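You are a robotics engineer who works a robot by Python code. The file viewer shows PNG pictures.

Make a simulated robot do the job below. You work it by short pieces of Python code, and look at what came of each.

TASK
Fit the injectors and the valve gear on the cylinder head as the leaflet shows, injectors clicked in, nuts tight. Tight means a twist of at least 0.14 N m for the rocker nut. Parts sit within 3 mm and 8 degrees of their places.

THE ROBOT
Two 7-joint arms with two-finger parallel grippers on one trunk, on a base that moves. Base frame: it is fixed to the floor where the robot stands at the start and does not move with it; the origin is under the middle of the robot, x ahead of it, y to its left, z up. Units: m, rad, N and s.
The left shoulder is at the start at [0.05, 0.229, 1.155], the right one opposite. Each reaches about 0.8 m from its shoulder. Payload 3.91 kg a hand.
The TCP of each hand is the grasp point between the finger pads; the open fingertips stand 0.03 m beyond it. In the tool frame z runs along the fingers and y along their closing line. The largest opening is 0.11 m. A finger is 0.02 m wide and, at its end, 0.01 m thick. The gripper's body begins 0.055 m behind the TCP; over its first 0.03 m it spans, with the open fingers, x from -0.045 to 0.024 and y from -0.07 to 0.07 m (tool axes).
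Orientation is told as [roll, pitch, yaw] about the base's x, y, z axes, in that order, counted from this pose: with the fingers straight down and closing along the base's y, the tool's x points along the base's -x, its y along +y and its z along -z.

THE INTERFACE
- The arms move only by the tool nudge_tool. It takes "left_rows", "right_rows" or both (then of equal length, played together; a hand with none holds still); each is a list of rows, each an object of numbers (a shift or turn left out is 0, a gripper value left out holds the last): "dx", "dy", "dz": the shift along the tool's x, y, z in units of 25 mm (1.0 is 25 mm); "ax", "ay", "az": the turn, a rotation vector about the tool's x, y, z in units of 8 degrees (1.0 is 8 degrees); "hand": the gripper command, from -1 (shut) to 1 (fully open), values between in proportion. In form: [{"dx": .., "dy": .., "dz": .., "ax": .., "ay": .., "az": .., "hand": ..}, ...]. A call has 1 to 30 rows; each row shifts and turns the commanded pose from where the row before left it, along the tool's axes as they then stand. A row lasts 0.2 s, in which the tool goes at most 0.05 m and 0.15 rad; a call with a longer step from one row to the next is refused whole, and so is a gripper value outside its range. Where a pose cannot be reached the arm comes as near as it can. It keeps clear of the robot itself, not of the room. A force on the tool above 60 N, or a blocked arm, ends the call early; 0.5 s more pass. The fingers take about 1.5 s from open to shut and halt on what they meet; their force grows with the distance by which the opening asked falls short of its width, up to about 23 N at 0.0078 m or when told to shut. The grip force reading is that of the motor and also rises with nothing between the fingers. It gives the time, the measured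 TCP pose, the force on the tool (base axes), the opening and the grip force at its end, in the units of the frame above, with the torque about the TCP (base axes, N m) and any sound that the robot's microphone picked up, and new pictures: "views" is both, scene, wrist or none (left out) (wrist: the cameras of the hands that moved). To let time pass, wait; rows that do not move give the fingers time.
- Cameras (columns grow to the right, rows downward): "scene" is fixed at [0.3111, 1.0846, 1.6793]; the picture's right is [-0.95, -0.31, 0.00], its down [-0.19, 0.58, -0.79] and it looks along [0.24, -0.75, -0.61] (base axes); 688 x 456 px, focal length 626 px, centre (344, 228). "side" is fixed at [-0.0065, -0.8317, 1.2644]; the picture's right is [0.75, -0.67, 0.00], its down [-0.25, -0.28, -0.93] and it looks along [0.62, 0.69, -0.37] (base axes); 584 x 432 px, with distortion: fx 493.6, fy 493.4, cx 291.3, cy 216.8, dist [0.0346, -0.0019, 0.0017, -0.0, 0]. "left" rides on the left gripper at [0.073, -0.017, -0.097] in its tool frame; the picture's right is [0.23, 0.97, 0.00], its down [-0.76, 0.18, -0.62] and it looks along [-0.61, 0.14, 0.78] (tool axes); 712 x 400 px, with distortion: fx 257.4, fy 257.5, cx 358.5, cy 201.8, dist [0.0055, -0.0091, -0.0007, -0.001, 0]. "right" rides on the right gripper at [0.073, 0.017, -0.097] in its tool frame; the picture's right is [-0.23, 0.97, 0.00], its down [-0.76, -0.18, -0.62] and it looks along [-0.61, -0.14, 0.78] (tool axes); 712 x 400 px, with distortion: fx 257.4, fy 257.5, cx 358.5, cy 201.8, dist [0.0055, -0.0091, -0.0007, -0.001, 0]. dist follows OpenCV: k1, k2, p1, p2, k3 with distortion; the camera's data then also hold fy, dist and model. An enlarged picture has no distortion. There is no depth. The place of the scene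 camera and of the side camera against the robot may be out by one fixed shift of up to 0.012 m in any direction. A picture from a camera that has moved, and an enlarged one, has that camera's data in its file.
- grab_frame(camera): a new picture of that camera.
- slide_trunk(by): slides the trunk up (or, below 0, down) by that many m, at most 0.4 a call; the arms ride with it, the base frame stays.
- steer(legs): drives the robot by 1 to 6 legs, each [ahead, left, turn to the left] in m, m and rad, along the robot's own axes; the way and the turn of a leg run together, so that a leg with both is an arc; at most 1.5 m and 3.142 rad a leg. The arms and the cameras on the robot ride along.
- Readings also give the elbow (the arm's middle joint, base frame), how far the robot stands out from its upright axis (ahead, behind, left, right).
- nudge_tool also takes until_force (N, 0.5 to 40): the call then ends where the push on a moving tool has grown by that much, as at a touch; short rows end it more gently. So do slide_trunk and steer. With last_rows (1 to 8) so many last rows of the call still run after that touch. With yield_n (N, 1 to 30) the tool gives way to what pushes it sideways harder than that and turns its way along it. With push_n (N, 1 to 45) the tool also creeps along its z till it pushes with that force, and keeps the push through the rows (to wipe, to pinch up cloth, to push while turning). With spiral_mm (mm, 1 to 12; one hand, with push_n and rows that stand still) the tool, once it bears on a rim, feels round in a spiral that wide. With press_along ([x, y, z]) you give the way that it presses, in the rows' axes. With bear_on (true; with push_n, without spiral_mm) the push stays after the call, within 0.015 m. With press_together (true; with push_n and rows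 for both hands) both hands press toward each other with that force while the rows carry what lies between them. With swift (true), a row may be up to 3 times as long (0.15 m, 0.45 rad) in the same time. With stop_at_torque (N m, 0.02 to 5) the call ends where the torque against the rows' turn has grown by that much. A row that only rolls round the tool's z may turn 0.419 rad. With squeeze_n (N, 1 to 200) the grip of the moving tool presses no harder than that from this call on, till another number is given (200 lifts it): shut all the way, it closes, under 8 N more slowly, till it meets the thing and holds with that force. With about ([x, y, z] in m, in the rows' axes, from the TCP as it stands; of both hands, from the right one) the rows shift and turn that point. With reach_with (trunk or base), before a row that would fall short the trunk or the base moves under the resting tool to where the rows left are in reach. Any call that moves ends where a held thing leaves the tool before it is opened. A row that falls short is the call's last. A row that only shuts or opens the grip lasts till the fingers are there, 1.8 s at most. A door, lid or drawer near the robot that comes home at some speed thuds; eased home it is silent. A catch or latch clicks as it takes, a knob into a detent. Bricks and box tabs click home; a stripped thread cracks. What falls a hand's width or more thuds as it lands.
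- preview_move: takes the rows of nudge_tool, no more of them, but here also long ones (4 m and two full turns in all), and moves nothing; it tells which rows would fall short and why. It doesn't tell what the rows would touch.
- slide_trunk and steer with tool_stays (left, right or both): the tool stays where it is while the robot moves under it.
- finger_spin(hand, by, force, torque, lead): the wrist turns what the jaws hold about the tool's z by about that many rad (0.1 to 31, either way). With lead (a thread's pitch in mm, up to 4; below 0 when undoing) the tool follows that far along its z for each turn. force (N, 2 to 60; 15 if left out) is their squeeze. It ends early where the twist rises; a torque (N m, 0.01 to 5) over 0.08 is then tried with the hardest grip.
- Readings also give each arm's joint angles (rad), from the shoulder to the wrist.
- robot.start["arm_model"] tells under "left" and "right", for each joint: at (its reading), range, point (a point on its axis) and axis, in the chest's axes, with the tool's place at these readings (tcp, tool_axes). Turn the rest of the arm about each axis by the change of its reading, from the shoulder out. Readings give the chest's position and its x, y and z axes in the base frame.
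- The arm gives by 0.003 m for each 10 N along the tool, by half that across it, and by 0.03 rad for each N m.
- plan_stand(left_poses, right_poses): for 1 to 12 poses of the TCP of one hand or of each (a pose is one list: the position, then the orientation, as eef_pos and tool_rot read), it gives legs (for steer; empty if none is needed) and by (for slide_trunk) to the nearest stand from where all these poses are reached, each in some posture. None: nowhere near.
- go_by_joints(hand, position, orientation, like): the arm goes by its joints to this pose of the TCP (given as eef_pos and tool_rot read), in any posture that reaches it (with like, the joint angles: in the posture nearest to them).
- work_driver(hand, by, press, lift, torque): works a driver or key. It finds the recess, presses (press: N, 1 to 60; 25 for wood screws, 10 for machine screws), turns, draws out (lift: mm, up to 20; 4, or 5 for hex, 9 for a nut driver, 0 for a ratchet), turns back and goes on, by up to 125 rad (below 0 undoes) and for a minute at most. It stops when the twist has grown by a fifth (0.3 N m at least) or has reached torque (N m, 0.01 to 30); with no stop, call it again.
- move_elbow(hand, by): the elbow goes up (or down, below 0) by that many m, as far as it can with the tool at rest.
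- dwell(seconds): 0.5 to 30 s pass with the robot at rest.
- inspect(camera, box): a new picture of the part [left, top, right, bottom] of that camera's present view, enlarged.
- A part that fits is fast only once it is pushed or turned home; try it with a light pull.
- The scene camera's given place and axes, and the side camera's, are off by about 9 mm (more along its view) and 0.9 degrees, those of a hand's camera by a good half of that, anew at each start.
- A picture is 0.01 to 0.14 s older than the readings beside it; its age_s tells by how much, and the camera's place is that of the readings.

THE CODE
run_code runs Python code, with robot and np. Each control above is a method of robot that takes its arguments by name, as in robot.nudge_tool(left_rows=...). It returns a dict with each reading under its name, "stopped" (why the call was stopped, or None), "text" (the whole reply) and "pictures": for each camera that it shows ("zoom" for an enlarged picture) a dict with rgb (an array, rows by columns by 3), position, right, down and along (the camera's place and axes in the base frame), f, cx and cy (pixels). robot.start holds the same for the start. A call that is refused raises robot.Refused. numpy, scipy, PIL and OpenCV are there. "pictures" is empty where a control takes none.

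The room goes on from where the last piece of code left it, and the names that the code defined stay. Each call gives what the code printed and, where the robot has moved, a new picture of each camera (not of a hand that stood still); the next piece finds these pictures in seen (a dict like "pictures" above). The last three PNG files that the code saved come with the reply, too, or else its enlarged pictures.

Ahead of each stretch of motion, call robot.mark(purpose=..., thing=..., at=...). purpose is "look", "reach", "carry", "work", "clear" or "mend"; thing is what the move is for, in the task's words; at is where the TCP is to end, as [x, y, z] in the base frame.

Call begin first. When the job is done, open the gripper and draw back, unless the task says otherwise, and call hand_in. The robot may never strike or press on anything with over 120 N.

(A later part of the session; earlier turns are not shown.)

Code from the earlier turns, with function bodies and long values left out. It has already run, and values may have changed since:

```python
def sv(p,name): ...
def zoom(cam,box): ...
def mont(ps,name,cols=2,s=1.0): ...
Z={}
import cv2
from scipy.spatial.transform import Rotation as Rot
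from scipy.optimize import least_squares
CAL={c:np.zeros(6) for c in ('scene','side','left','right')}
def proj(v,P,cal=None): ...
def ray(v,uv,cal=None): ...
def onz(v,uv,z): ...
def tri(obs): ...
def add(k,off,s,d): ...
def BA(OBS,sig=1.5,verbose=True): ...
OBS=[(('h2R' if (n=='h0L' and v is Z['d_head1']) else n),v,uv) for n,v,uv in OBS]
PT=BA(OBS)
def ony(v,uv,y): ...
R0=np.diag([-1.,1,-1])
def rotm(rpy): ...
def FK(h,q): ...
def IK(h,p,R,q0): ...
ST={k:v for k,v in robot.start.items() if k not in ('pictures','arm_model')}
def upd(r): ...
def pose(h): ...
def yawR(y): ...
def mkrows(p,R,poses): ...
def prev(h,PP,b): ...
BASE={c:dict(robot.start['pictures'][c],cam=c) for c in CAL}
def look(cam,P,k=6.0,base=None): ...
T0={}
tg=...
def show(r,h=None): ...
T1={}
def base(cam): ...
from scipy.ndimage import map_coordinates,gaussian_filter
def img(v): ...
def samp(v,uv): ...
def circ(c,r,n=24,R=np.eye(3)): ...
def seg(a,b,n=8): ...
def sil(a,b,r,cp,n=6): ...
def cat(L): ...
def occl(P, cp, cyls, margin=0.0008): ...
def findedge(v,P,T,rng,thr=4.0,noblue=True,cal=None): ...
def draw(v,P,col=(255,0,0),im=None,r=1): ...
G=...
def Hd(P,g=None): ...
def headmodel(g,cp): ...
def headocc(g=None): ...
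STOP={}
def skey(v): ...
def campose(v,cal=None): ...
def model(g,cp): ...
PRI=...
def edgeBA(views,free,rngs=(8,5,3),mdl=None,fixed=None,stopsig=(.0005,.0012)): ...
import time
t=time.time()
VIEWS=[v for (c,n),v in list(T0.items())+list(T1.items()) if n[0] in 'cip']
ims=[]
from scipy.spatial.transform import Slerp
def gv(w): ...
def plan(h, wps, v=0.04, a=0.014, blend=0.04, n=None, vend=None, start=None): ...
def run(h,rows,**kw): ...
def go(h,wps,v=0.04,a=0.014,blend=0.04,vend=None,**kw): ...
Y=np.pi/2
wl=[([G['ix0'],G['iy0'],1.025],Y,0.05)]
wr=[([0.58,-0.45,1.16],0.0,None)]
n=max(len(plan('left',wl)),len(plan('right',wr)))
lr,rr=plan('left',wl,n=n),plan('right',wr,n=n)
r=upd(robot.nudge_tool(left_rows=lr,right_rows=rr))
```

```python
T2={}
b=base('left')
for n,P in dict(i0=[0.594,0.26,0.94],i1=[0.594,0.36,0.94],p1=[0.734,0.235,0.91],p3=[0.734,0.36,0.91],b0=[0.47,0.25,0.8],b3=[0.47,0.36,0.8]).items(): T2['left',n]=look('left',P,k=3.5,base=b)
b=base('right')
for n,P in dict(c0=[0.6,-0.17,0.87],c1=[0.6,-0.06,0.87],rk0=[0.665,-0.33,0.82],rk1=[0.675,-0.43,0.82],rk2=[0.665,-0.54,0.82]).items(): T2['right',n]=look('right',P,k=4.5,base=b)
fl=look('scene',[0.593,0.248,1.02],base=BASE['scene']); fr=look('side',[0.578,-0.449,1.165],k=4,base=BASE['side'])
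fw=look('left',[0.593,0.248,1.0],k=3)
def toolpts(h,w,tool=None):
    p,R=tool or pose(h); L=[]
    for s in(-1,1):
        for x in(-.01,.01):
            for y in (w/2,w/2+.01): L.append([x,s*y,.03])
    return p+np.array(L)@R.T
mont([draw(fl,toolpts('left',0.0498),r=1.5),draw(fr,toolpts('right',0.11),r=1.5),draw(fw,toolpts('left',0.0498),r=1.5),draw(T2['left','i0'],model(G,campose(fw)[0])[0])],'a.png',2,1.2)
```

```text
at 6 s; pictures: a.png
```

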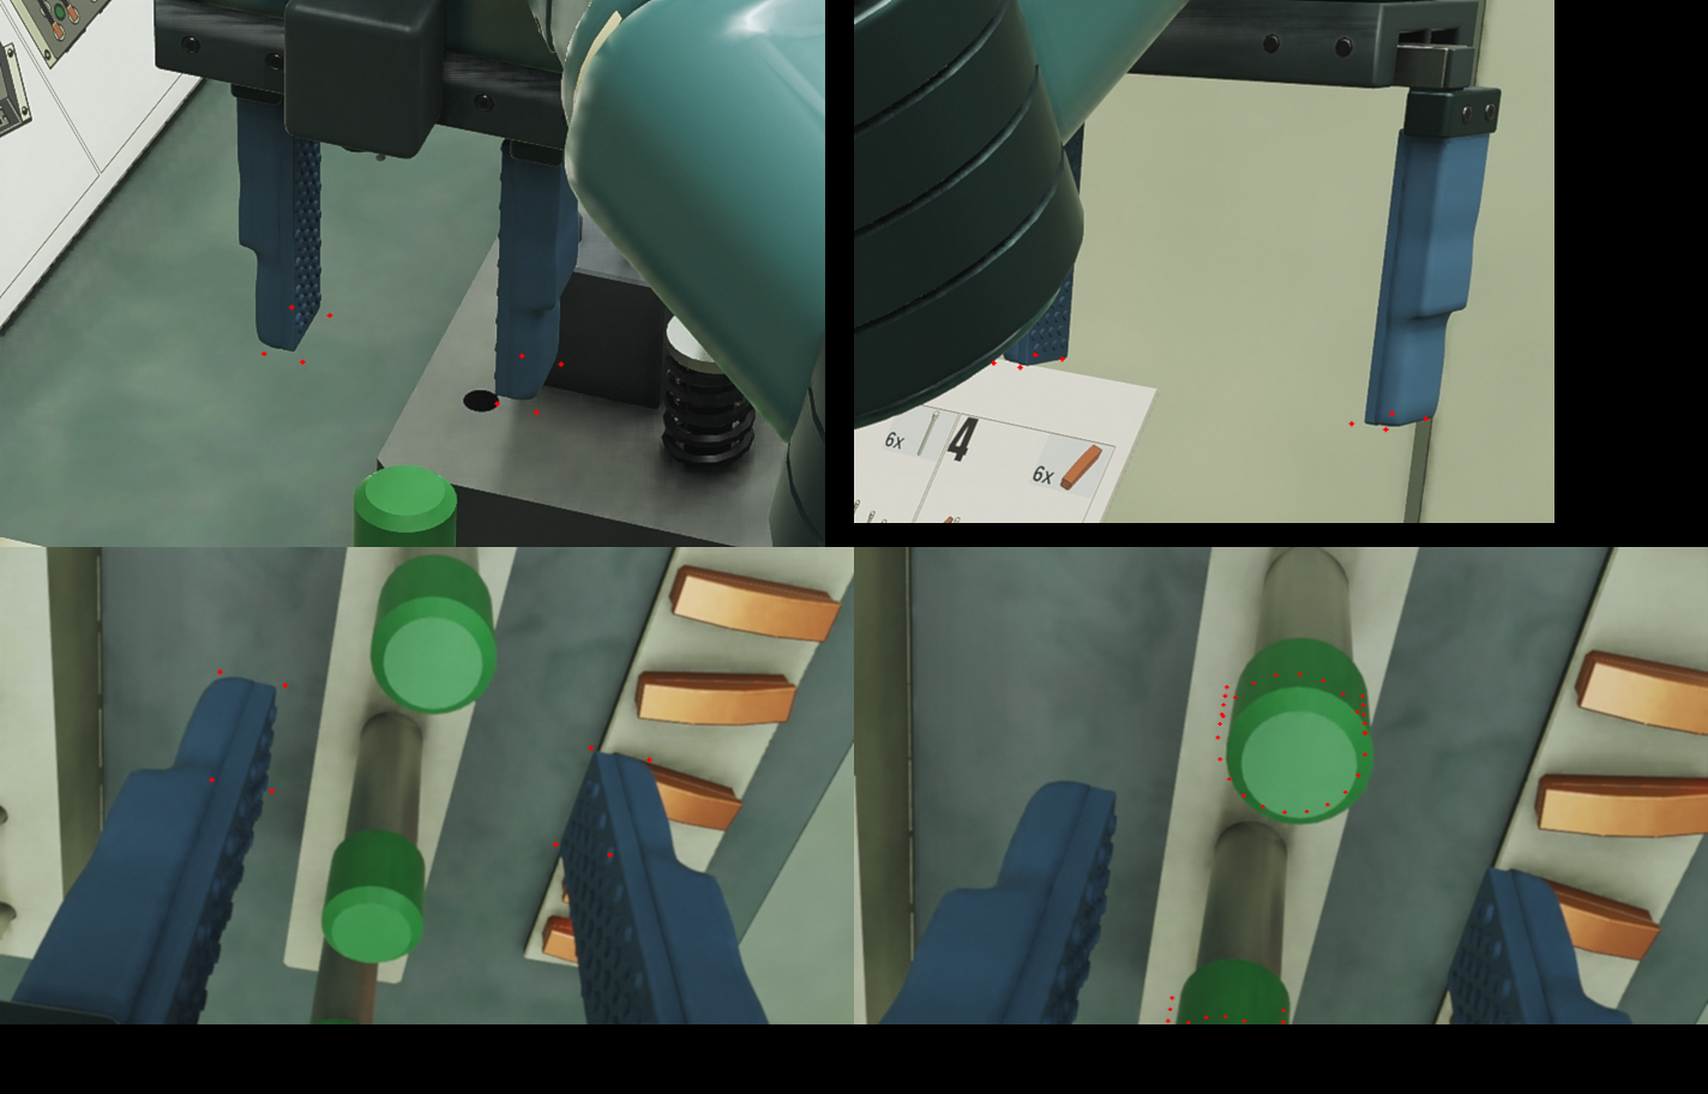

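```python
b=base('right'); p,R=pose('right')
fa=look('right',p+R@[0,-0.058,0.028],base=b); fb=look('right',p+R@[0,0.058,0.028],base=b)
b=base('left'); p,R=pose('left')
fc=look('left',p+R@[0,-0.028,0.028],base=b); fd=look('left',p+R@[0,0.028,0.028],base=b)
mont([draw(fa,toolpts('right',0.1103),r=1.5),draw(fb,toolpts('right',0.1103),r=1.5),draw(fc,toolpts('left',0.0498),r=1.5),draw(fd,toolpts('left',0.0498),r=1.5)],'a.png',2,1.2)
```

```text
at 6 s; pictures: a.png
```

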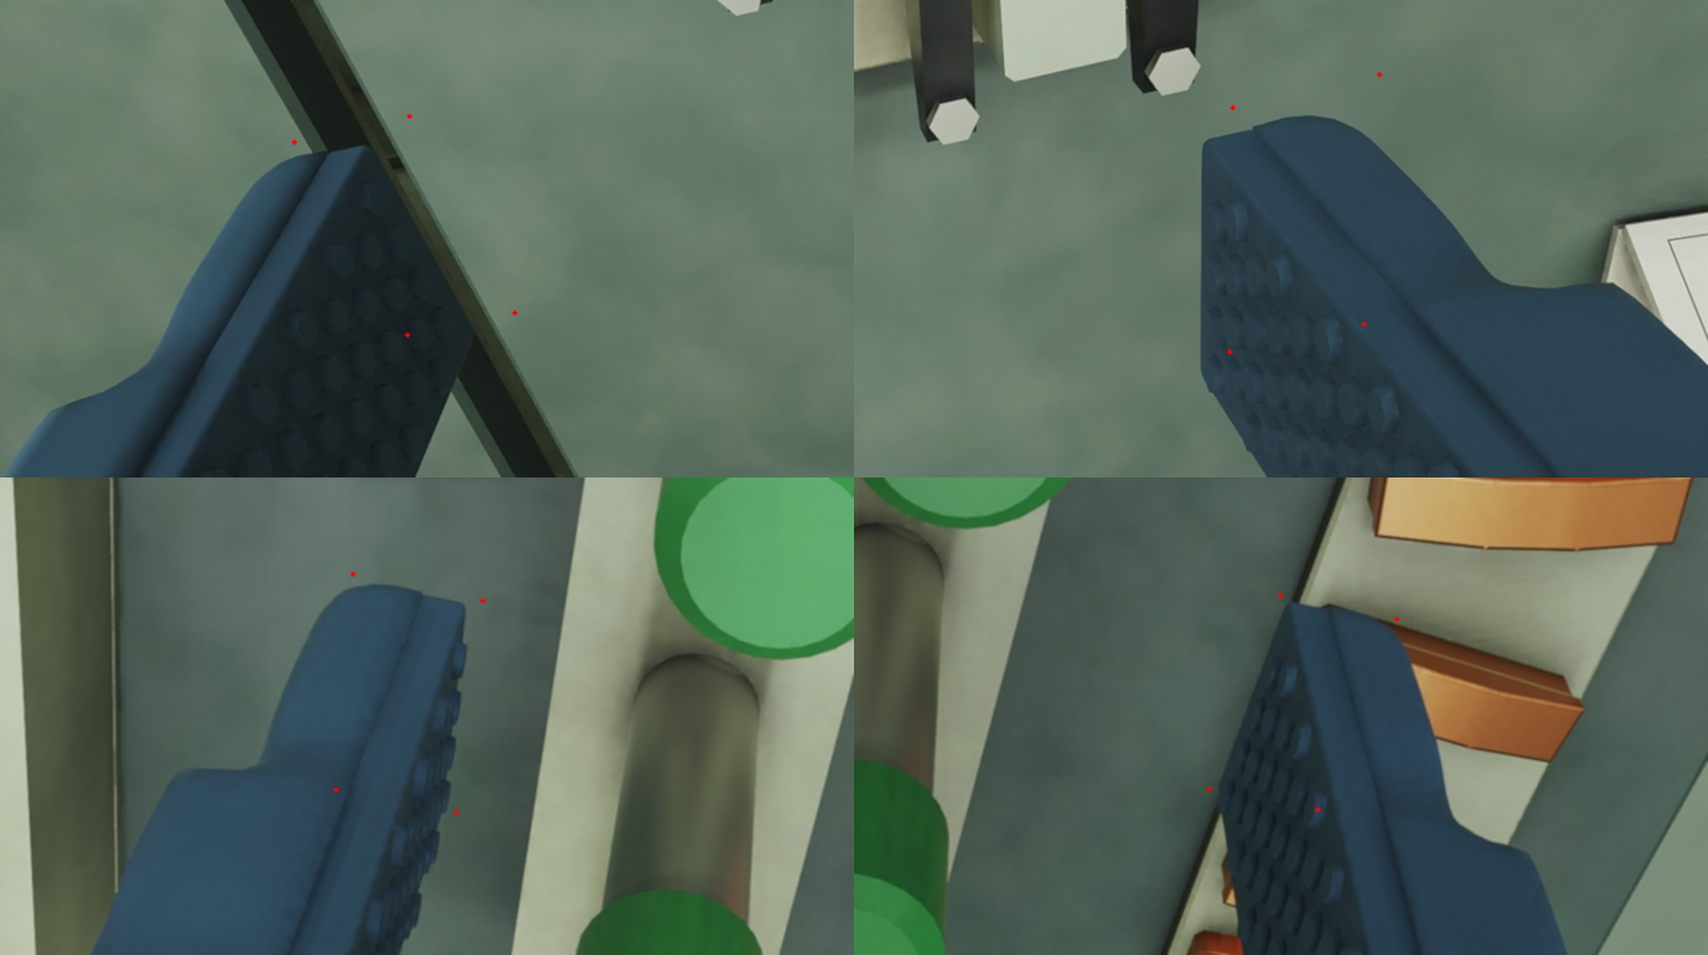

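```python
MNT={}
for h in('left','right'):
    ts=[];Rs=[]
    for v in list(T0.values())+list(T1.values())+list(T2.values()):
        if v['cam']==h:
            campose(v);p,R=v['tool']; ts.append(R.T@(v['position']-p)); Rs.append(R.T@v['Rn'])
    MNT[h]=(np.mean(ts,0),Rot.from_matrix(Rs).mean().as_matrix()); print(h,MNT[h][0],np.std(ts,0))
def toolview(v):
    t,R=MNT[v['cam']]; d={k:v[k] for k in('cam','f','cx','cy','rgb')}; d.update(position=t,Rn=R,key='tool'); return d
def toolof(v,cal=None):
    # true tool pose at a view: camera pose times inverse mount
    pc,Rc=campose(v,cal); t,Rm=campose(toolview(v),cal); R=Rc@Rm.T; return pc-R@t,R
FING=[]
def fadd(v,off,s,w,items,ref=None):
    for sx,sy,uv in items: FING.append((v if ref else toolview(v),ref,w,sx,sy,(np.array(uv,float)-off)/s))
fadd(fa,(0,0),1.2,.1103,[(1,-1,(369,144)),(-1,-1,(474,335))]); fadd(fb,(854,0),1.2,.1103,[(1,1,(1203,141)),(-1,1,(1201,372))])
fadd(fc,(0,478),1.2,.0498,[(1,-1,(466,604))]); fadd(fd,(854,478),1.2,.0498,[(1,1,(1292,602)),(-1,1,(1219,793))])
fadd(Z['l1'],(0,0),1.2,.1099,[(1,-1,(824,152)),(-1,-1,(828,283))]); fadd(T1['left','p2'],(0,547),1.2,.1099,[(1,1,(577,615)),(-1,1,(525,718))])
fadd(fl,(0,0),1.2,.0498,[(-1,-1,(295,350)),(1,-1,(321,305)),(-1,1,(496,396))],ref=fw)
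fadd(fr,(854,0),1.2,.1103,[(1,-1,(1366,423)),(1,1,(1031,365)),(-1,1,(1068,358))],ref=fa)
G.update(fx=0.0097,fd=0.001,fz=0.03)
def fingres(g,cal):
    r=[]
    for v,ref,w,sx,sy,uv in FING:
        P=np.array([sx*g['fx'],sy*(w/2+g['fd']),g['fz']])
        if ref is not None: p,R=toolof(ref,cal); P=p+R@P
        r.append((proj(v,P,cal)-uv)/1.5)
    return np.concatenate(r+[[(g['fz']-0.03)/0.0005]])
def edgeBA(views,free,rngs=(8,5,3),mdl=None,stopsig=(.0005,.0012),extra=fingres,nf=8):
    mdl=mdl or model; cams=['scene','side','left','right']
    for v in views: campose(v)
    keys=sorted({v['key'] for v in views if v['cam'] in('left','right')})
    for rng in rngs:
        E=[]
        for v in views:
            if v.get('E') is not None: E.append((v,)+v['E']); continue
            cp=campose(v)[0];P,T=mdl(G,cp); u,n,ok=findedge(v,P,T,rng); ok&=~occl(P,cp,headocc())
            if 'mask' in v: ok&=v['mask'](P)
            if ok.sum()>5: E.append((v,u[ok],n[ok],ok))
        def un(x):
            cal={c:x[6*i:6*i+6] for i,c in enumerate(cams)}
            for i,k in enumerate(keys): cal[k]=x[24+6*i:30+6*i]
            g=dict(G); g.update(zip(free,x[24+6*len(keys):])); return cal,g
        cache={}; cps={v['key']:campose(v)[0] for v,*_ in E}; sc=max(0.5,(rng/5)**2)
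        def f(x):
            cal,g=un(x); r=[]; gk=tuple(x[24+6*len(keys):])
            for v,u,n,ok in E:
                if (v['key'],gk) not in cache: cache[v['key'],gk]=mdl(g,cps[v['key']])[0]
                r.append(((proj(v,cache[v['key'],gk][ok],cal)-u)*n).sum(1))
            r=np.concatenate(r); r=np.sign(r)*np.sqrt(sc*np.log1p(r*r/sc))
            return np.concatenate([r,extra(g,cal)]+[cal[c]/np.array(PRI[c]) for c in cams]+[cal[k]/np.repeat(stopsig,3) for k in keys])
        x0=np.concatenate([CAL[c] for c in cams]+[STOP.get(k,np.zeros(6)) for k in keys]+[[G[k] for k in free]])
        s=least_squares(f,x0,x_scale=1e-3,max_nfev=nf)
        cal,g=un(s.x); G.update(g)
        for c in cams: CAL[c]=cal[c].copy()
        for k in keys: STOP[k]=cal[k].copy()
        n=sum(len(e[1]) for e in E); print(rng,n,'med',np.median(np.abs(s.fun[:n])).round(3))
    for v,u,n,ok in E: v['E_']=(u,n,ok)
    sd=np.sqrt(np.diag(np.linalg.inv(s.jac.T@s.jac+1e-3*np.eye(len(x0)))))
    for i,c in enumerate(cams): print(c,CAL[c],'sd',sd[6*i:6*i+6])
    for k in keys: print(k[0],np.array(k[1:4]),STOP[k])
    print({k:round(float(G[k]),4) for k in free}); print('sd',sd[24+6*len(keys):][:4]); print('fing',(extra(G,None)*1.5).round(1))
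for v in VIEWS:
    cp=campose(v)[0];P,T=model(G,cp); u,n,ok=findedge(v,P,T,3); ok&=~occl(P,cp,headocc())
    v['E']=(u[ok],n[ok],ok) if ok.sum()>5 else None
VIEWS=[v for v in VIEWS if v['E'] is not None]
new=[v for (c,n),v in T2.items() if n[0] in 'cip']
campose(fw); print(fw['key']==skey(new[0]))
FREE=['x','y','z','yaw','pitch','vx','vy','rz','hx','hy','iz','pz','fx','fd','fz']+[k for k in G if k[:2] in('ix','iy','px','py')]
t=time.time(); edgeBA(VIEWS,FREE,rngs=(3,)); edgeBA(VIEWS+new,FREE,rngs=(12,5,3)); print(time.time()-t)
mont([draw(v,model(G,campose(v)[0])[0]) for v in (T2['left','i0'],T2['left','p1'],T2['left','p3'],T2['right','c0'])],'a.png',2,1.2)
```

```text
left [ 0.0728 -0.0182 -0.0965] [0.001  0.0005 0.0005]
right [ 0.0728  0.0183 -0.0969] [0.0004 0.0007 0.0006]
True
3 5087 med 0.173
scene [-0.0093  0.0037  0.0136  0.0089  0.0042 -0.0168] sd [0.0009 0.0006 0.0009 0.0004 0.0007 0.0006]
side [0.0056 0.004  0.0042 0.0056 0.0025 0.0036] sd [0.0008 0.0006 0.0007 0.0004 0.0008 0.0005]
left [ 0.0062 -0.0025 -0.0069  0.0063 -0.0021  0.0048] sd [0.0002 0.0004 0.0005 0.001  0.001  0.0009]
right [-0.0018  0.0007  0.0004  0.0108  0.0014  0.0062] sd [0.0002 0.0003 0.0005 0.001  0.0009 0.0008]
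left [0.2359 0.1514 1.2723] [-0.0005 -0.0001 -0.0001  0.0002  0.0001 -0.0007]
left [0.4231 0.1402 1.2717] [ 0.0008  0.0001 -0.0003  0.0001 -0.     -0.0008]
right [ 0.2672 -0.075   1.257 ] [-0.0006 -0.0004  0.0001 -0.      0.0002 -0.0007]
right [ 0.4543 -0.0847  1.2564] [-0.0007 -0.0002 -0.0001  0.001  -0.0015  0.001 ]
{'x': 0.5287, 'y': -0.0508, 'z': 0.8602, 'yaw': 0.0006, 'pitch': 0.1199, 'vx': 0.022, 'vy': 0.026, 'rz': 0.042, 'hx': 0.0899, 'hy': 0.026, 'iz': 0.95, 'pz': 0.9195, 'fx': 0.0099, 'fd': 0.0011, 'fz': 0.03, 'ix0': 0.5914, 'iy0': 0.2489, 'ix1': 0.5914, 'iy1': 0.3238, 'ix2': 0.5914, 'iy2': 0.3987, 'px0': 0.7313, 'py0': 0.199, 'px1': 0.7313, 'py1': 0.2488, 'px2': 0.7313, 'py2': 0.2988, 'px3': 0.7312, 'py3': 0.3487, 'px4': 0.7312, 'py4': 0.3987, 'px5': 0.7312, 'py5': 0.4486}
sd [0.0002 0.0002 0.0005 0.0008]
fing [ 0.1  0.4  0.8 -0.1 -0.3 -2.2  0.5  2.5 -0.2  1.  -1.6  1.3  0.4  0.6  0.8  0.5  0.4 -6.9  1.4 -0.3 -0.5  1.4  0.3  0.7  1.  -0.   1.6 -1.4  2.1  0.5 -2.6
  0.9  1.1 -0.1  0. ]
12 5264 med 0.192
5 5268 med 0.18
3 5271 med 0.175
scene [-0.0108  0.0039  0.0143  0.009   0.005  -0.0162] sd [0.0009 0.0006 0.0008 0.0004 0.0007 0.0006]
side [0.005  0.0045 0.0043 0.0057 0.0035 0.0038] sd [0.0008 0.0006 0.0007 0.0003 0.0007 0.0005]
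left [ 0.0062 -0.0026 -0.006   0.006  -0.0025  0.0053] sd [0.0001 0.0003 0.0005 0.0008 0.0009 0.0008]
right [-0.0017  0.0006  0.0009  0.0108  0.001   0.0066] sd [0.0001 0.0003 0.0005 0.0009 0.0008 0.0007]
left [0.2359 0.1514 1.2723] [-0.0005  0.     -0.0002  0.0002 -0.0001 -0.0005]
left [0.4231 0.1402 1.2717] [ 0.0007  0.0003 -0.0004  0.0002 -0.0003 -0.0006]
left [0.6102 0.1737 1.1219] [-0.0008  0.0007  0.0003 -0.0009 -0.0006 -0.0002]
right [ 0.2672 -0.075   1.257 ] [-0.0005 -0.0004  0.0002 -0.0002  0.     -0.0004]
right [ 0.4543 -0.0847  1.2564] [-0.0007 -0.0001 -0.      0.0009 -0.0017  0.0013]
right [ 0.5052 -0.4322  1.2572] [ 0.0001 -0.0001  0.0002  0.0004  0.0003 -0.    ]
{'x': 0.5291, 'y': -0.051, 'z': 0.8597, 'yaw': -0.0004, 'pitch': 0.1199, 'vx': 0.022, 'vy': 0.026, 'rz': 0.042, 'hx': 0.0899, 'hy': 0.026, 'iz': 0.9495, 'pz': 0.919, 'fx': 0.0098, 'fd': 0.0009, 'fz': 0.03, 'ix0': 0.5921, 'iy0': 0.2486, 'ix1': 0.5922, 'iy1': 0.3235, 'ix2': 0.5922, 'iy2': 0.3984, 'px0': 0.732, 'py0': 0.1985, 'px1': 0.732, 'py1': 0.2484, 'px2': 0.732, 'py2': 0.2984, 'px3': 0.732, 'py3': 0.3484, 'px4': 0.732, 'py4': 0.3983, 'px5': 0.7321, 'py5': 0.4483}
sd [0.0003 0.0002 0.0006 0.0008]
fing [ 0.   0.9  0.7  0.2 -0.4 -2.4  0.5  2.2  0.7  1.1 -1.8  0.8  0.3  0.3  0.3  0.5  0.  -6.9  2.2 -0.5  0.3  1.2 -0.3  1.2  0.2  0.7 -0.1 -1.2  1.  -0.3 -2.7
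  0.3  0.6 -0.6 -0. ]
61.1721305847168
at 6 s; pictures: a.png
```

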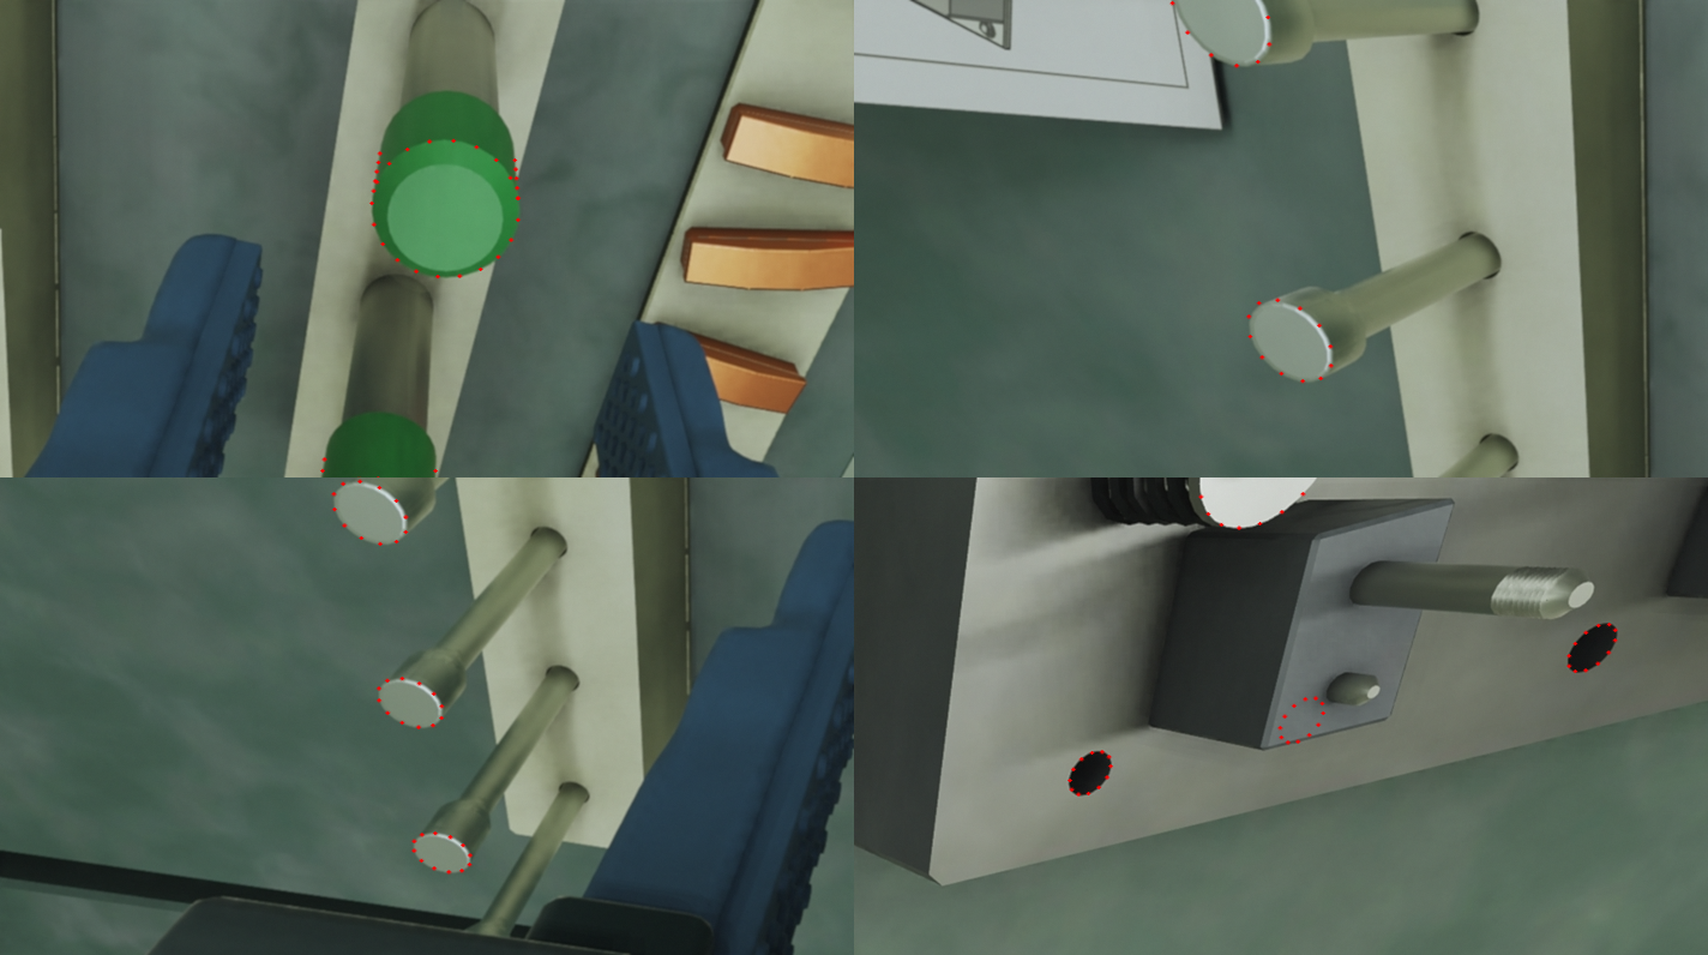

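```python
MNT['left']=(np.array([0.073,-0.017,-0.097]),MNT['left'][1]); MNT['right']=(np.array([0.073,0.017,-0.097]),MNT['right'][1])
for v,*_ in FING:
    if v.get('key')=='tool': v['position']=MNT[v['cam']][0]
for v in new: v['E']=v.get('E_')
VIEWS+= [v for v in new if v['E'] is not None]
edgeBA(VIEWS,FREE,rngs=(3,))
PT={n:tri([(v,uv) for m,v,uv in OBS if m==n]) for n in PT}
for n in ('v1FL','st0','st1','st2','dw0','dw1','i0','p5'): print(n,PT[n]-[G['x'],G['y'],G['z']])
def zat(v,uv,xy):
    p,d=ray(v,uv); t=((np.array(xy)-p[:2])@d[:2])/(d[:2]@d[:2]); return p+t*d
print('rack top',zat(T0['scene','i0'],(408/1.2,426/1.2),(G['ix0'],G['iy0'])),'cap bottom',zat(T0['scene','i0'],(412/1.2,222/1.2),(G['ix0'],G['iy0'])))
print('rod rack top',zat(T0['scene','p0'],(465/1.2,(883-547)/1.2),(G['px0'],G['py0'])))
print('pedestal top',zat(Z['s_head1'],(325/1.25,114/1.25),PT['st2'][:2]))
c=onz(T0['scene','i0'],(535/1.2,353/1.2),0.856); print('corner',c,'table',zat(T0['scene','p0'],(581/1.2,(992-547)/1.2),onz(T0['scene','p0'],(574/1.2,(848-547)/1.2),0.84)[:2]))
print(toolof(fw)[0],Rot.from_matrix(toolof(fw)[1]@R0.T).as_euler('xyz'),ST['left_eef_pos'],ST['left_tool_rot'])
```

```text
3 5271 med 0.175
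scene [-0.0112  0.004   0.0149  0.0089  0.005  -0.0161] sd [0.0009 0.0006 0.0008 0.0004 0.0007 0.0006]
side [0.0048 0.0045 0.0055 0.0057 0.0037 0.0037] sd [0.0008 0.0006 0.0007 0.0004 0.0007 0.0005]
left [ 0.0051 -0.0029 -0.0055  0.006  -0.0033  0.0052] sd [0.0001 0.0003 0.0005 0.0008 0.0009 0.0008]
right [-0.0005  0.0005  0.0012  0.0106  0.0014  0.0067] sd [0.0001 0.0003 0.0005 0.0009 0.0008 0.0007]
left [0.2359 0.1514 1.2723] [ 0.0005  0.0004  0.     -0.0002  0.0009 -0.0004]
left [0.4231 0.1402 1.2717] [ 0.0017  0.0007 -0.0003 -0.0001  0.0006 -0.0004]
left [0.6102 0.1737 1.1219] [-0.0001  0.0009  0.0001 -0.0011 -0.     -0.0002]
right [ 0.2672 -0.075   1.257 ] [-0.0012 -0.0002  0.0006 -0.0003 -0.0006 -0.0004]
right [ 0.4543 -0.0847  1.2564] [-0.0015 -0.0001  0.0002  0.0007 -0.0023  0.0013]
right [ 0.5052 -0.4322  1.2572] [-0.0003 -0.0001  0.0005  0.0003 -0.0002 -0.0002]
{'x': 0.5296, 'y': -0.0506, 'z': 0.8596, 'yaw': -0.0004, 'pitch': 0.1198, 'vx': 0.022, 'vy': 0.0259, 'rz': 0.0419, 'hx': 0.0899, 'hy': 0.0259, 'iz': 0.9493, 'pz': 0.9188, 'fx': 0.0098, 'fd': 0.0008, 'fz': 0.03, 'ix0': 0.5926, 'iy0': 0.2488, 'ix1': 0.5926, 'iy1': 0.3236, 'ix2': 0.5926, 'iy2': 0.3985, 'px0': 0.7324, 'py0': 0.1987, 'px1': 0.7324, 'py1': 0.2486, 'px2': 0.7324, 'py2': 0.2985, 'px3': 0.7324, 'py3': 0.3484, 'px4': 0.7324, 'py4': 0.3984, 'px5': 0.7324, 'py5': 0.4483}
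sd [0.0003 0.0002 0.0006 0.0008]
fing [ 0.1  1.   0.7  0.2  0.3 -2.5  1.1  2.   0.5  1.  -2.7  0.6 -0.4 -0.   0.   0.4 -0.2 -7.1  2.  -0.6  0.1  1.1 -0.3  1.2  0.2  0.7 -0.4 -1.4  0.5 -0.6 -3.
  0.2  0.4 -0.7 -0.1]
v1FL [-0.0222  0.0254  0.0534]
st0 [ 0.052  -0.1199  0.0977]
st1 [ 0.0519 -0.0003  0.0976]
st2 [0.0516 0.1197 0.0976]
dw0 [ 0.0717 -0.1199  0.0542]
dw1 [ 0.072  -0.0001  0.0542]
i0 [0.0628 0.2992 0.09  ]
p5 [0.2028 0.4986 0.0585]
rack top [0.5925 0.2487 0.854 ] cap bottom [0.5923 0.2487 0.9244]
rod rack top [0.7324 0.1987 0.8371]
pedestal top [0.5813 0.0691 0.9048]
corner [0.5688 0.2126 0.856 ] table [0.7073 0.1774 0.7853]
[0.593  0.2474 1.0254] [0.0016 0.0003 1.571 ] [0.5928, 0.2484, 1.0245] [0.003, 0.0, 1.569]
at 6 s; pictures: none, as the robot has not moved
```

```python
VIS={}
def rd(h): return np.array(ST[h+'_eef_pos']),rotm(ST[h+'_tool_rot'])
BIAS={h:(np.zeros(3),np.eye(3)) for h in('left','right')}
def pose(h):
    if h in VIS: return VIS[h]
    p,R=rd(h); return p+BIAS[h][0],BIAS[h][1]@R
def setvis(h,v):
    VIS[h]=toolof(v); p,R=rd(h); BIAS[h]=(VIS[h][0]-p,VIS[h][1]@R.T)
    print(h,'vis',VIS[h][0],rpy(VIS[h][1]),'bias',BIAS[h][0])
def rpy(R): return Rot.from_matrix(R@R0.T).as_euler('xyz')
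def endof(h,rows):
    p,R=pose(h)
    for w in rows:
        p=p+R@np.array([w.get(k,0) for k in('dx','dy','dz')])*0.025; R=R@Rot.from_rotvec(np.array([w.get(k,0) for k in('ax','ay','az')])*np.radians(8)).as_matrix()
    return p,R
def run(h,rows,**kw):
    e=endof(h,rows); r=upd(robot.nudge_tool(**{h+'_rows':rows},**kw)); show(r,h)
    VIS.pop(h,None)
    if not r['stopped'] and not any(k in kw for k in('push_n','yield_n')) and np.linalg.norm(pose(h)[0]-e[0])<0.003: VIS[h]=e
    return r
def grip(w): return [dict(hand=gv(w))]
setvis('left',fw); setvis('right',fa)
P=[G['ix0'],G['iy0'],0.9525]
robot.mark(purpose='reach',thing='injector',at=P)
r=run('left',plan('left',[([P[0],P[1],0.99],Y,0.044),(P,Y,0.044)],v=0.025,a=0.01)+grip(0))
ga=look('scene',[P[0],P[1],0.945],base=BASE['scene']); gb=look('left',[P[0],P[1],0.94],k=3)
mont([draw(ga,toolpts('left',r['left_width']),r=1.5),draw(gb,model(G,campose(gb)[0])[0])],'a.png',2,1.2)
```

```text
left vis [0.593  0.2474 1.0254] [0.0016 0.0003 1.571 ] bias [ 0.0002 -0.001   0.0009]
right vis [ 0.5784 -0.4495  1.1598] [ 0.0004 -0.001   0.0004] bias [ 0.     -0.0004  0.0005]
{'time_s': 8.2, 'eef_pos': [0.5939, 0.2495, 0.952], 'tool_rot': [-0.005, -0.002, 1.571], 'contact_force': [-0.7, 0.2, 1.2], 'moment': [0.01, 0.02, -0.02], 'width': 0.0256, 'grasp_force': 22.6} STOP: None
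  extra {"left joints allow a turn about the tool's z of": [2.269, -3.491]}
at 8 s; pictures: scene, left, side, a.png
```

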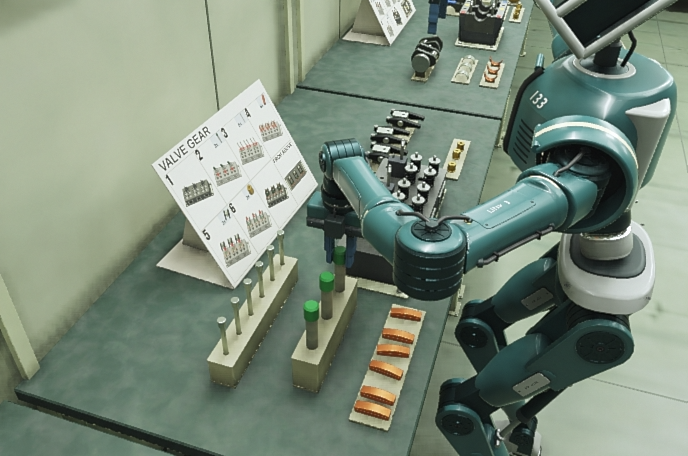

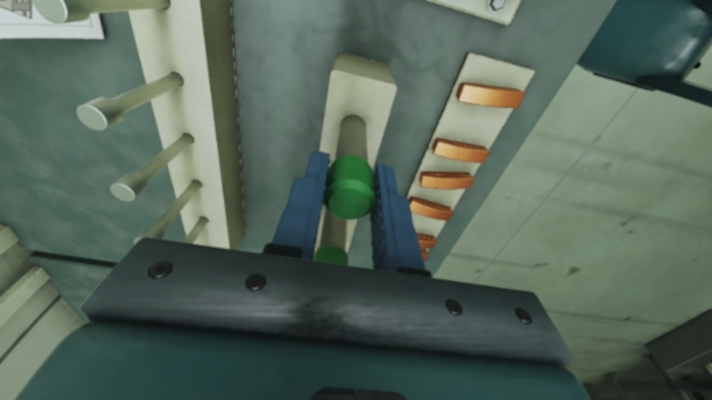

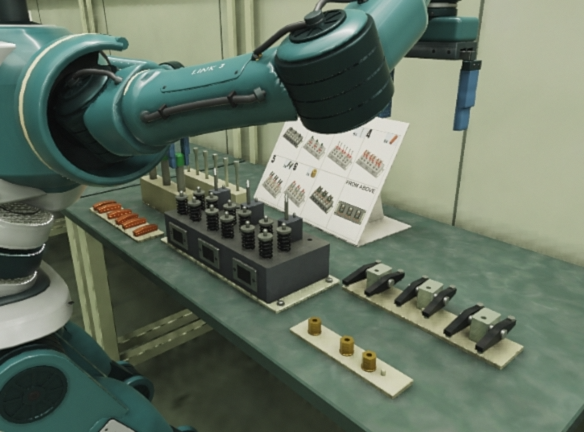

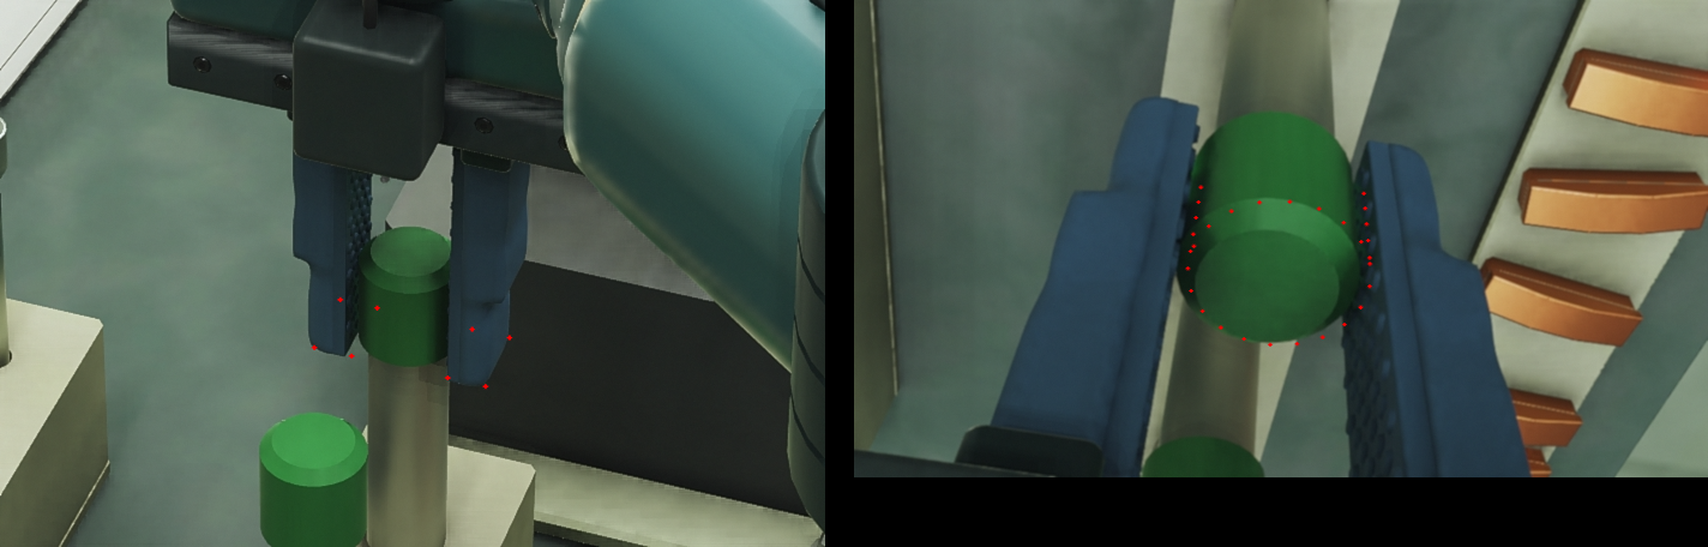

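```python
def cyl(c,x=0,y=0,z=0): return Hd([x,(c-1)*G['pitch']+y,z])
H=cyl(0)
robot.mark(purpose='carry',thing='injector',at=[H[0],H[1],1.10])
r=go('left',[([P[0],P[1],1.075],Y,None),([H[0],0.14,1.112],Y,None),([H[0],H[1],1.10],Y,None)],blend=[0.04,0.06],v=0.04,a=0.011)
b=base('left')
ha=look('left',[H[0],H[1]+0.01,0.9],k=3,base=b); hb=look('side',[H[0],H[1],0.965],base=BASE['side']); hc=look('left',[H[0],H[1],0.96],k=6,base=b); hd=look('scene',[H[0],H[1],0.96],base=BASE['scene'])
mont([draw(ha,model(G,campose(ha)[0])[0]),hb,hc,hd],'a.png',2,1.2)
```

```text
{'time_s': 12.2, 'eef_pos': [0.5294, -0.1694, 1.0996], 'tool_rot': [-0.005, -0.002, 1.571], 'contact_force': [0.6, 0.0, -3.2], 'moment': [0.02, 0.01, 0.03], 'width': 0.0256, 'grasp_force': 23.0} STOP: None
  extra {"left joints allow a turn about the tool's z of": [2.967, -3.316]}
at 12 s; pictures: scene, left, side, a.png
```

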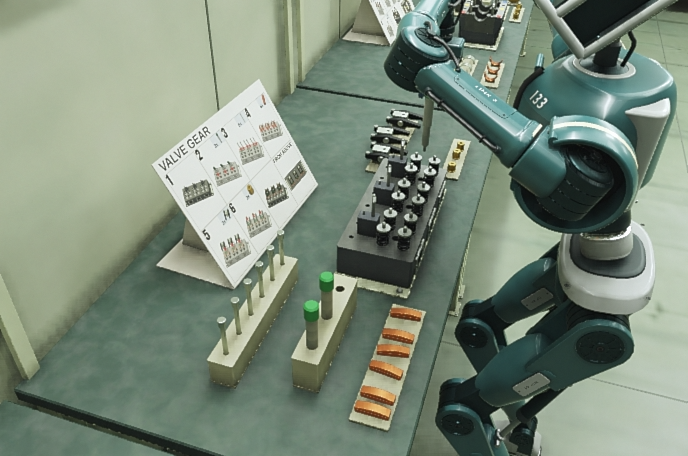

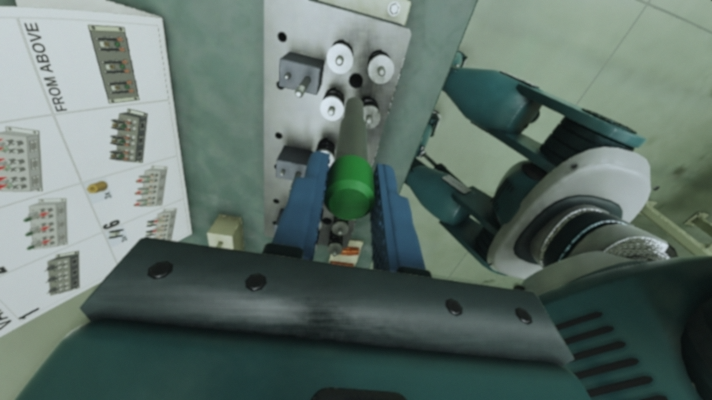

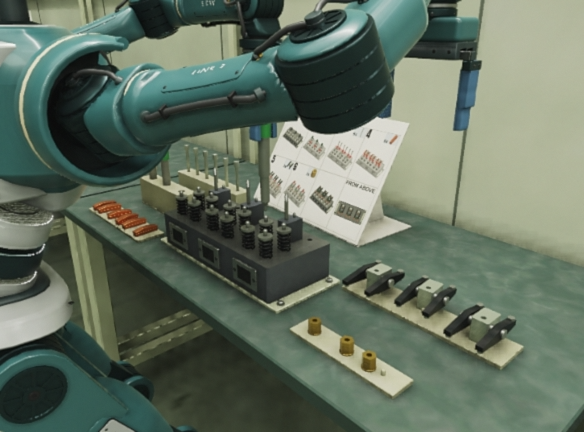

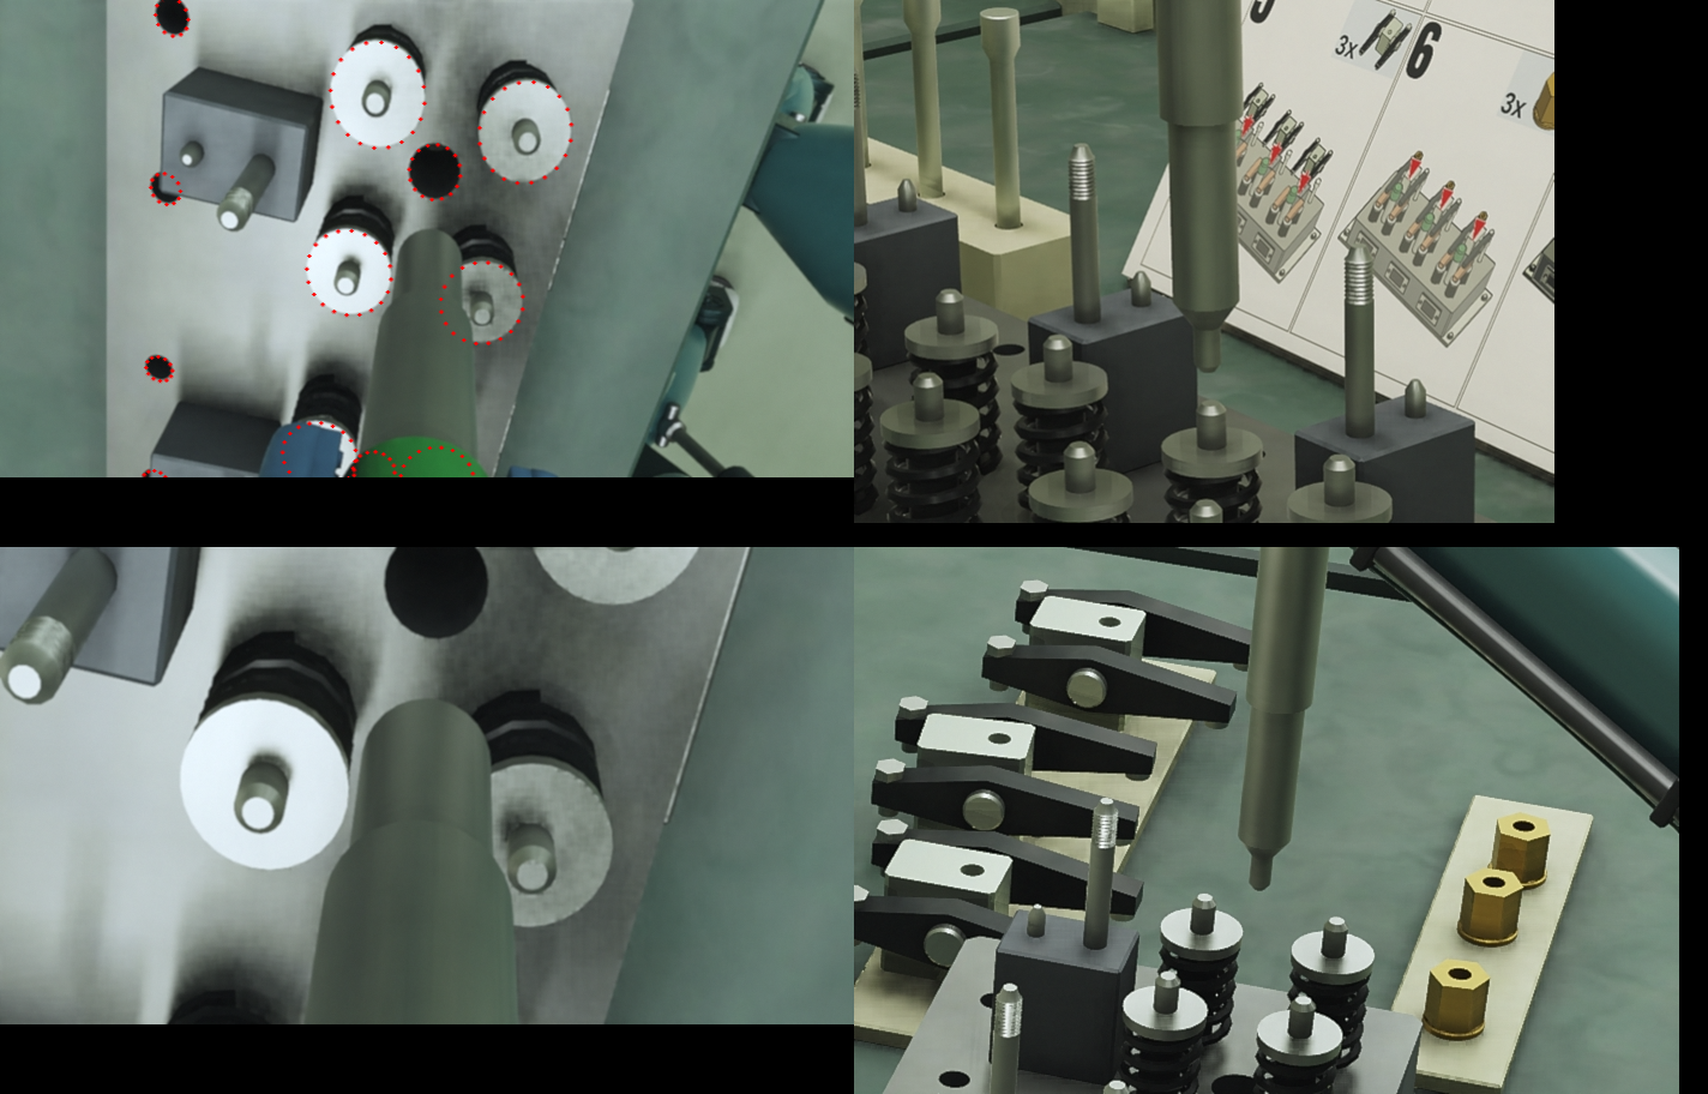

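```python
def fit(views,m,x0,sig,rngs=(8,4,2.5),occ=None,thr=3.0,noblue=True,verbose=True):
    x=np.array(x0,float); x0=x.copy(); sig=np.array(sig,float)
    for rng in rngs:
        E=[]
        for v in views:
            cp=campose(v)[0]; o=m(x,cp); P,T=o[:2]; u,n,ok=findedge(v,P,T,rng,thr=thr,noblue=noblue)
            if len(o)>2: ok&=o[2]
            if occ: ok&=~occl(P,cp,occ)
            if ok.sum()>2: E.append((v,cp,u[ok],n[ok],ok))
        sc=max(0.5,(rng/5)**2)
        def f(x):
            r=np.concatenate([((proj(v,m(x,cp)[0][ok])-u)*n).sum(1) for v,cp,u,n,ok in E]); r=np.sign(r)*np.sqrt(sc*np.log1p(r*r/sc))
            return np.r_[r,(x-x0)/sig]
        s=least_squares(f,x,x_scale=sig,max_nfev=15); x=s.x
    n=len(s.fun)-len(x)
    if verbose: print('fit n',[len(e[2]) for e in E],'med',np.median(np.abs(s.fun[:n])).round(2),'x',x,'sd',np.sqrt(np.diag(np.linalg.inv(s.jac.T@s.jac))))
    return x
def loc(h,views,mdl=None,occ=(),rngs=(12,6,3),sig=(.0012,.0015)):
    mdl=mdl or model; campose(views[0]); k=views[0]['key']; STOP.setdefault(k,np.zeros(6))
    for rng in rngs:
        E=[]
        for v in views:
            cp=campose(v)[0];o=mdl(G,cp);P,T=o[:2]; u,n,ok=findedge(v,P,T,rng); ok&=~occl(P,cp,headocc()+list(occ))
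            if len(o)>2: ok&=o[2]
            if ok.sum()>2: E.append((v,P[ok],u[ok],n[ok]))
        sc=max(0.5,(rng/5)**2)
        def f(x):
            cal=dict(CAL); cal[k]=x
            r=np.concatenate([((proj(v,P,cal)-u)*n).sum(1) for v,P,u,n in E]); r=np.sign(r)*np.sqrt(sc*np.log1p(r*r/sc))
            return np.r_[r,x/np.repeat(sig,3)]
        s=least_squares(f,STOP[k],x_scale=1e-3,max_nfev=15); STOP[k]=s.x
    print('loc n',[len(e[1]) for e in E],'med',np.median(np.abs(s.fun[:-6])).round(2),'stop',s.x); setvis(h,views[0])
def heldocc(h,r,l):
    p,R=pose(h); return [(p[0],p[1],r,p[2]-l,p[2]+0.01)]
hb2=look('left',[H[0]+0.05,H[1]+0.1,0.88],k=3,base=b)
loc('left',[ha,hb2],occ=heldocc('left',0.012,0.16))
tip=tri([(hb,((1208-854)/1.2,369/1.2)),(hd,((1260-854)/1.2,(886-547)/1.2))]); print('tip',tip)
print('shoulder',zat(hb,((1199-854)/1.2,116/1.2),tip[:2]),'cone',zat(hb,((1206-854)/1.2,303/1.2),tip[:2]))
def axis(x):
    a=np.array([x[3],x[4],1.]); return np.array(x[:3]),a/np.linalg.norm(a)
def Rax(a):
    e=np.cross([0,1,0],a);e/=np.linalg.norm(e); return np.c_[e,np.cross(a,e),a]
def nearhalf(c,r,a,cp,n=16):
    P,T=circ(c,r,n,Rax(a)); w=cp-c; w=w-a*(w@a); return P,T,((P-c)@w)/np.linalg.norm(w)>0.25*r
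def cat3(L):
    L=[l if len(l)>2 else (l[0],l[1],np.ones(len(l[0]),bool)) for l in L]; return tuple(np.concatenate([l[i] for l in L]) for i in range(3))
def injm(x,cp):
    s,a=axis(x); r1,r2=x[5],x[6]
    return cat3([sil(s-a*0.048,s,r1,cp,10),sil(s,s+a*0.068,r2,cp,12),nearhalf(s,r2,a,cp)])
xi=fit([hb,hd,hc],injm,[tip[0],tip[1],1.0015,0,0,0.008,0.01],[.003,.003,.003,.02,.02,.0005,.0005])
mont([draw(v,injm(xi,campose(v)[0])[0]) for v in (hb,hd,hc)],'a.png',2,1.2)
s,a=axis(xi); print('nozzle end',s-a*0.05-H,'cap',s+a*0.085-H)
```

```text
loc n [108, 56] med 0.21 stop [-0.      0.0008 -0.0004  0.0003  0.0006 -0.0006]
left vis [ 0.5296 -0.1694  1.1003] [-0.0036 -0.0019  1.571 ] bias [0.0002 0.     0.0007]
tip [ 0.5296 -0.1709  0.9361]
shoulder [ 0.529  -0.1704  1.0032] cone [ 0.5295 -0.1708  0.954 ]
fit n [35, 43, 27] med 0.29 x [ 0.5297 -0.1703  1.0037  0.0005  0.0041  0.0084  0.0104] sd [0.     0.0001 0.0001 0.0012 0.0037 0.     0.    ]
nozzle end [ 0.0002 -0.0001  0.0941] cap [0.0002 0.0005 0.2291]
at 12 s; pictures: a.png
```

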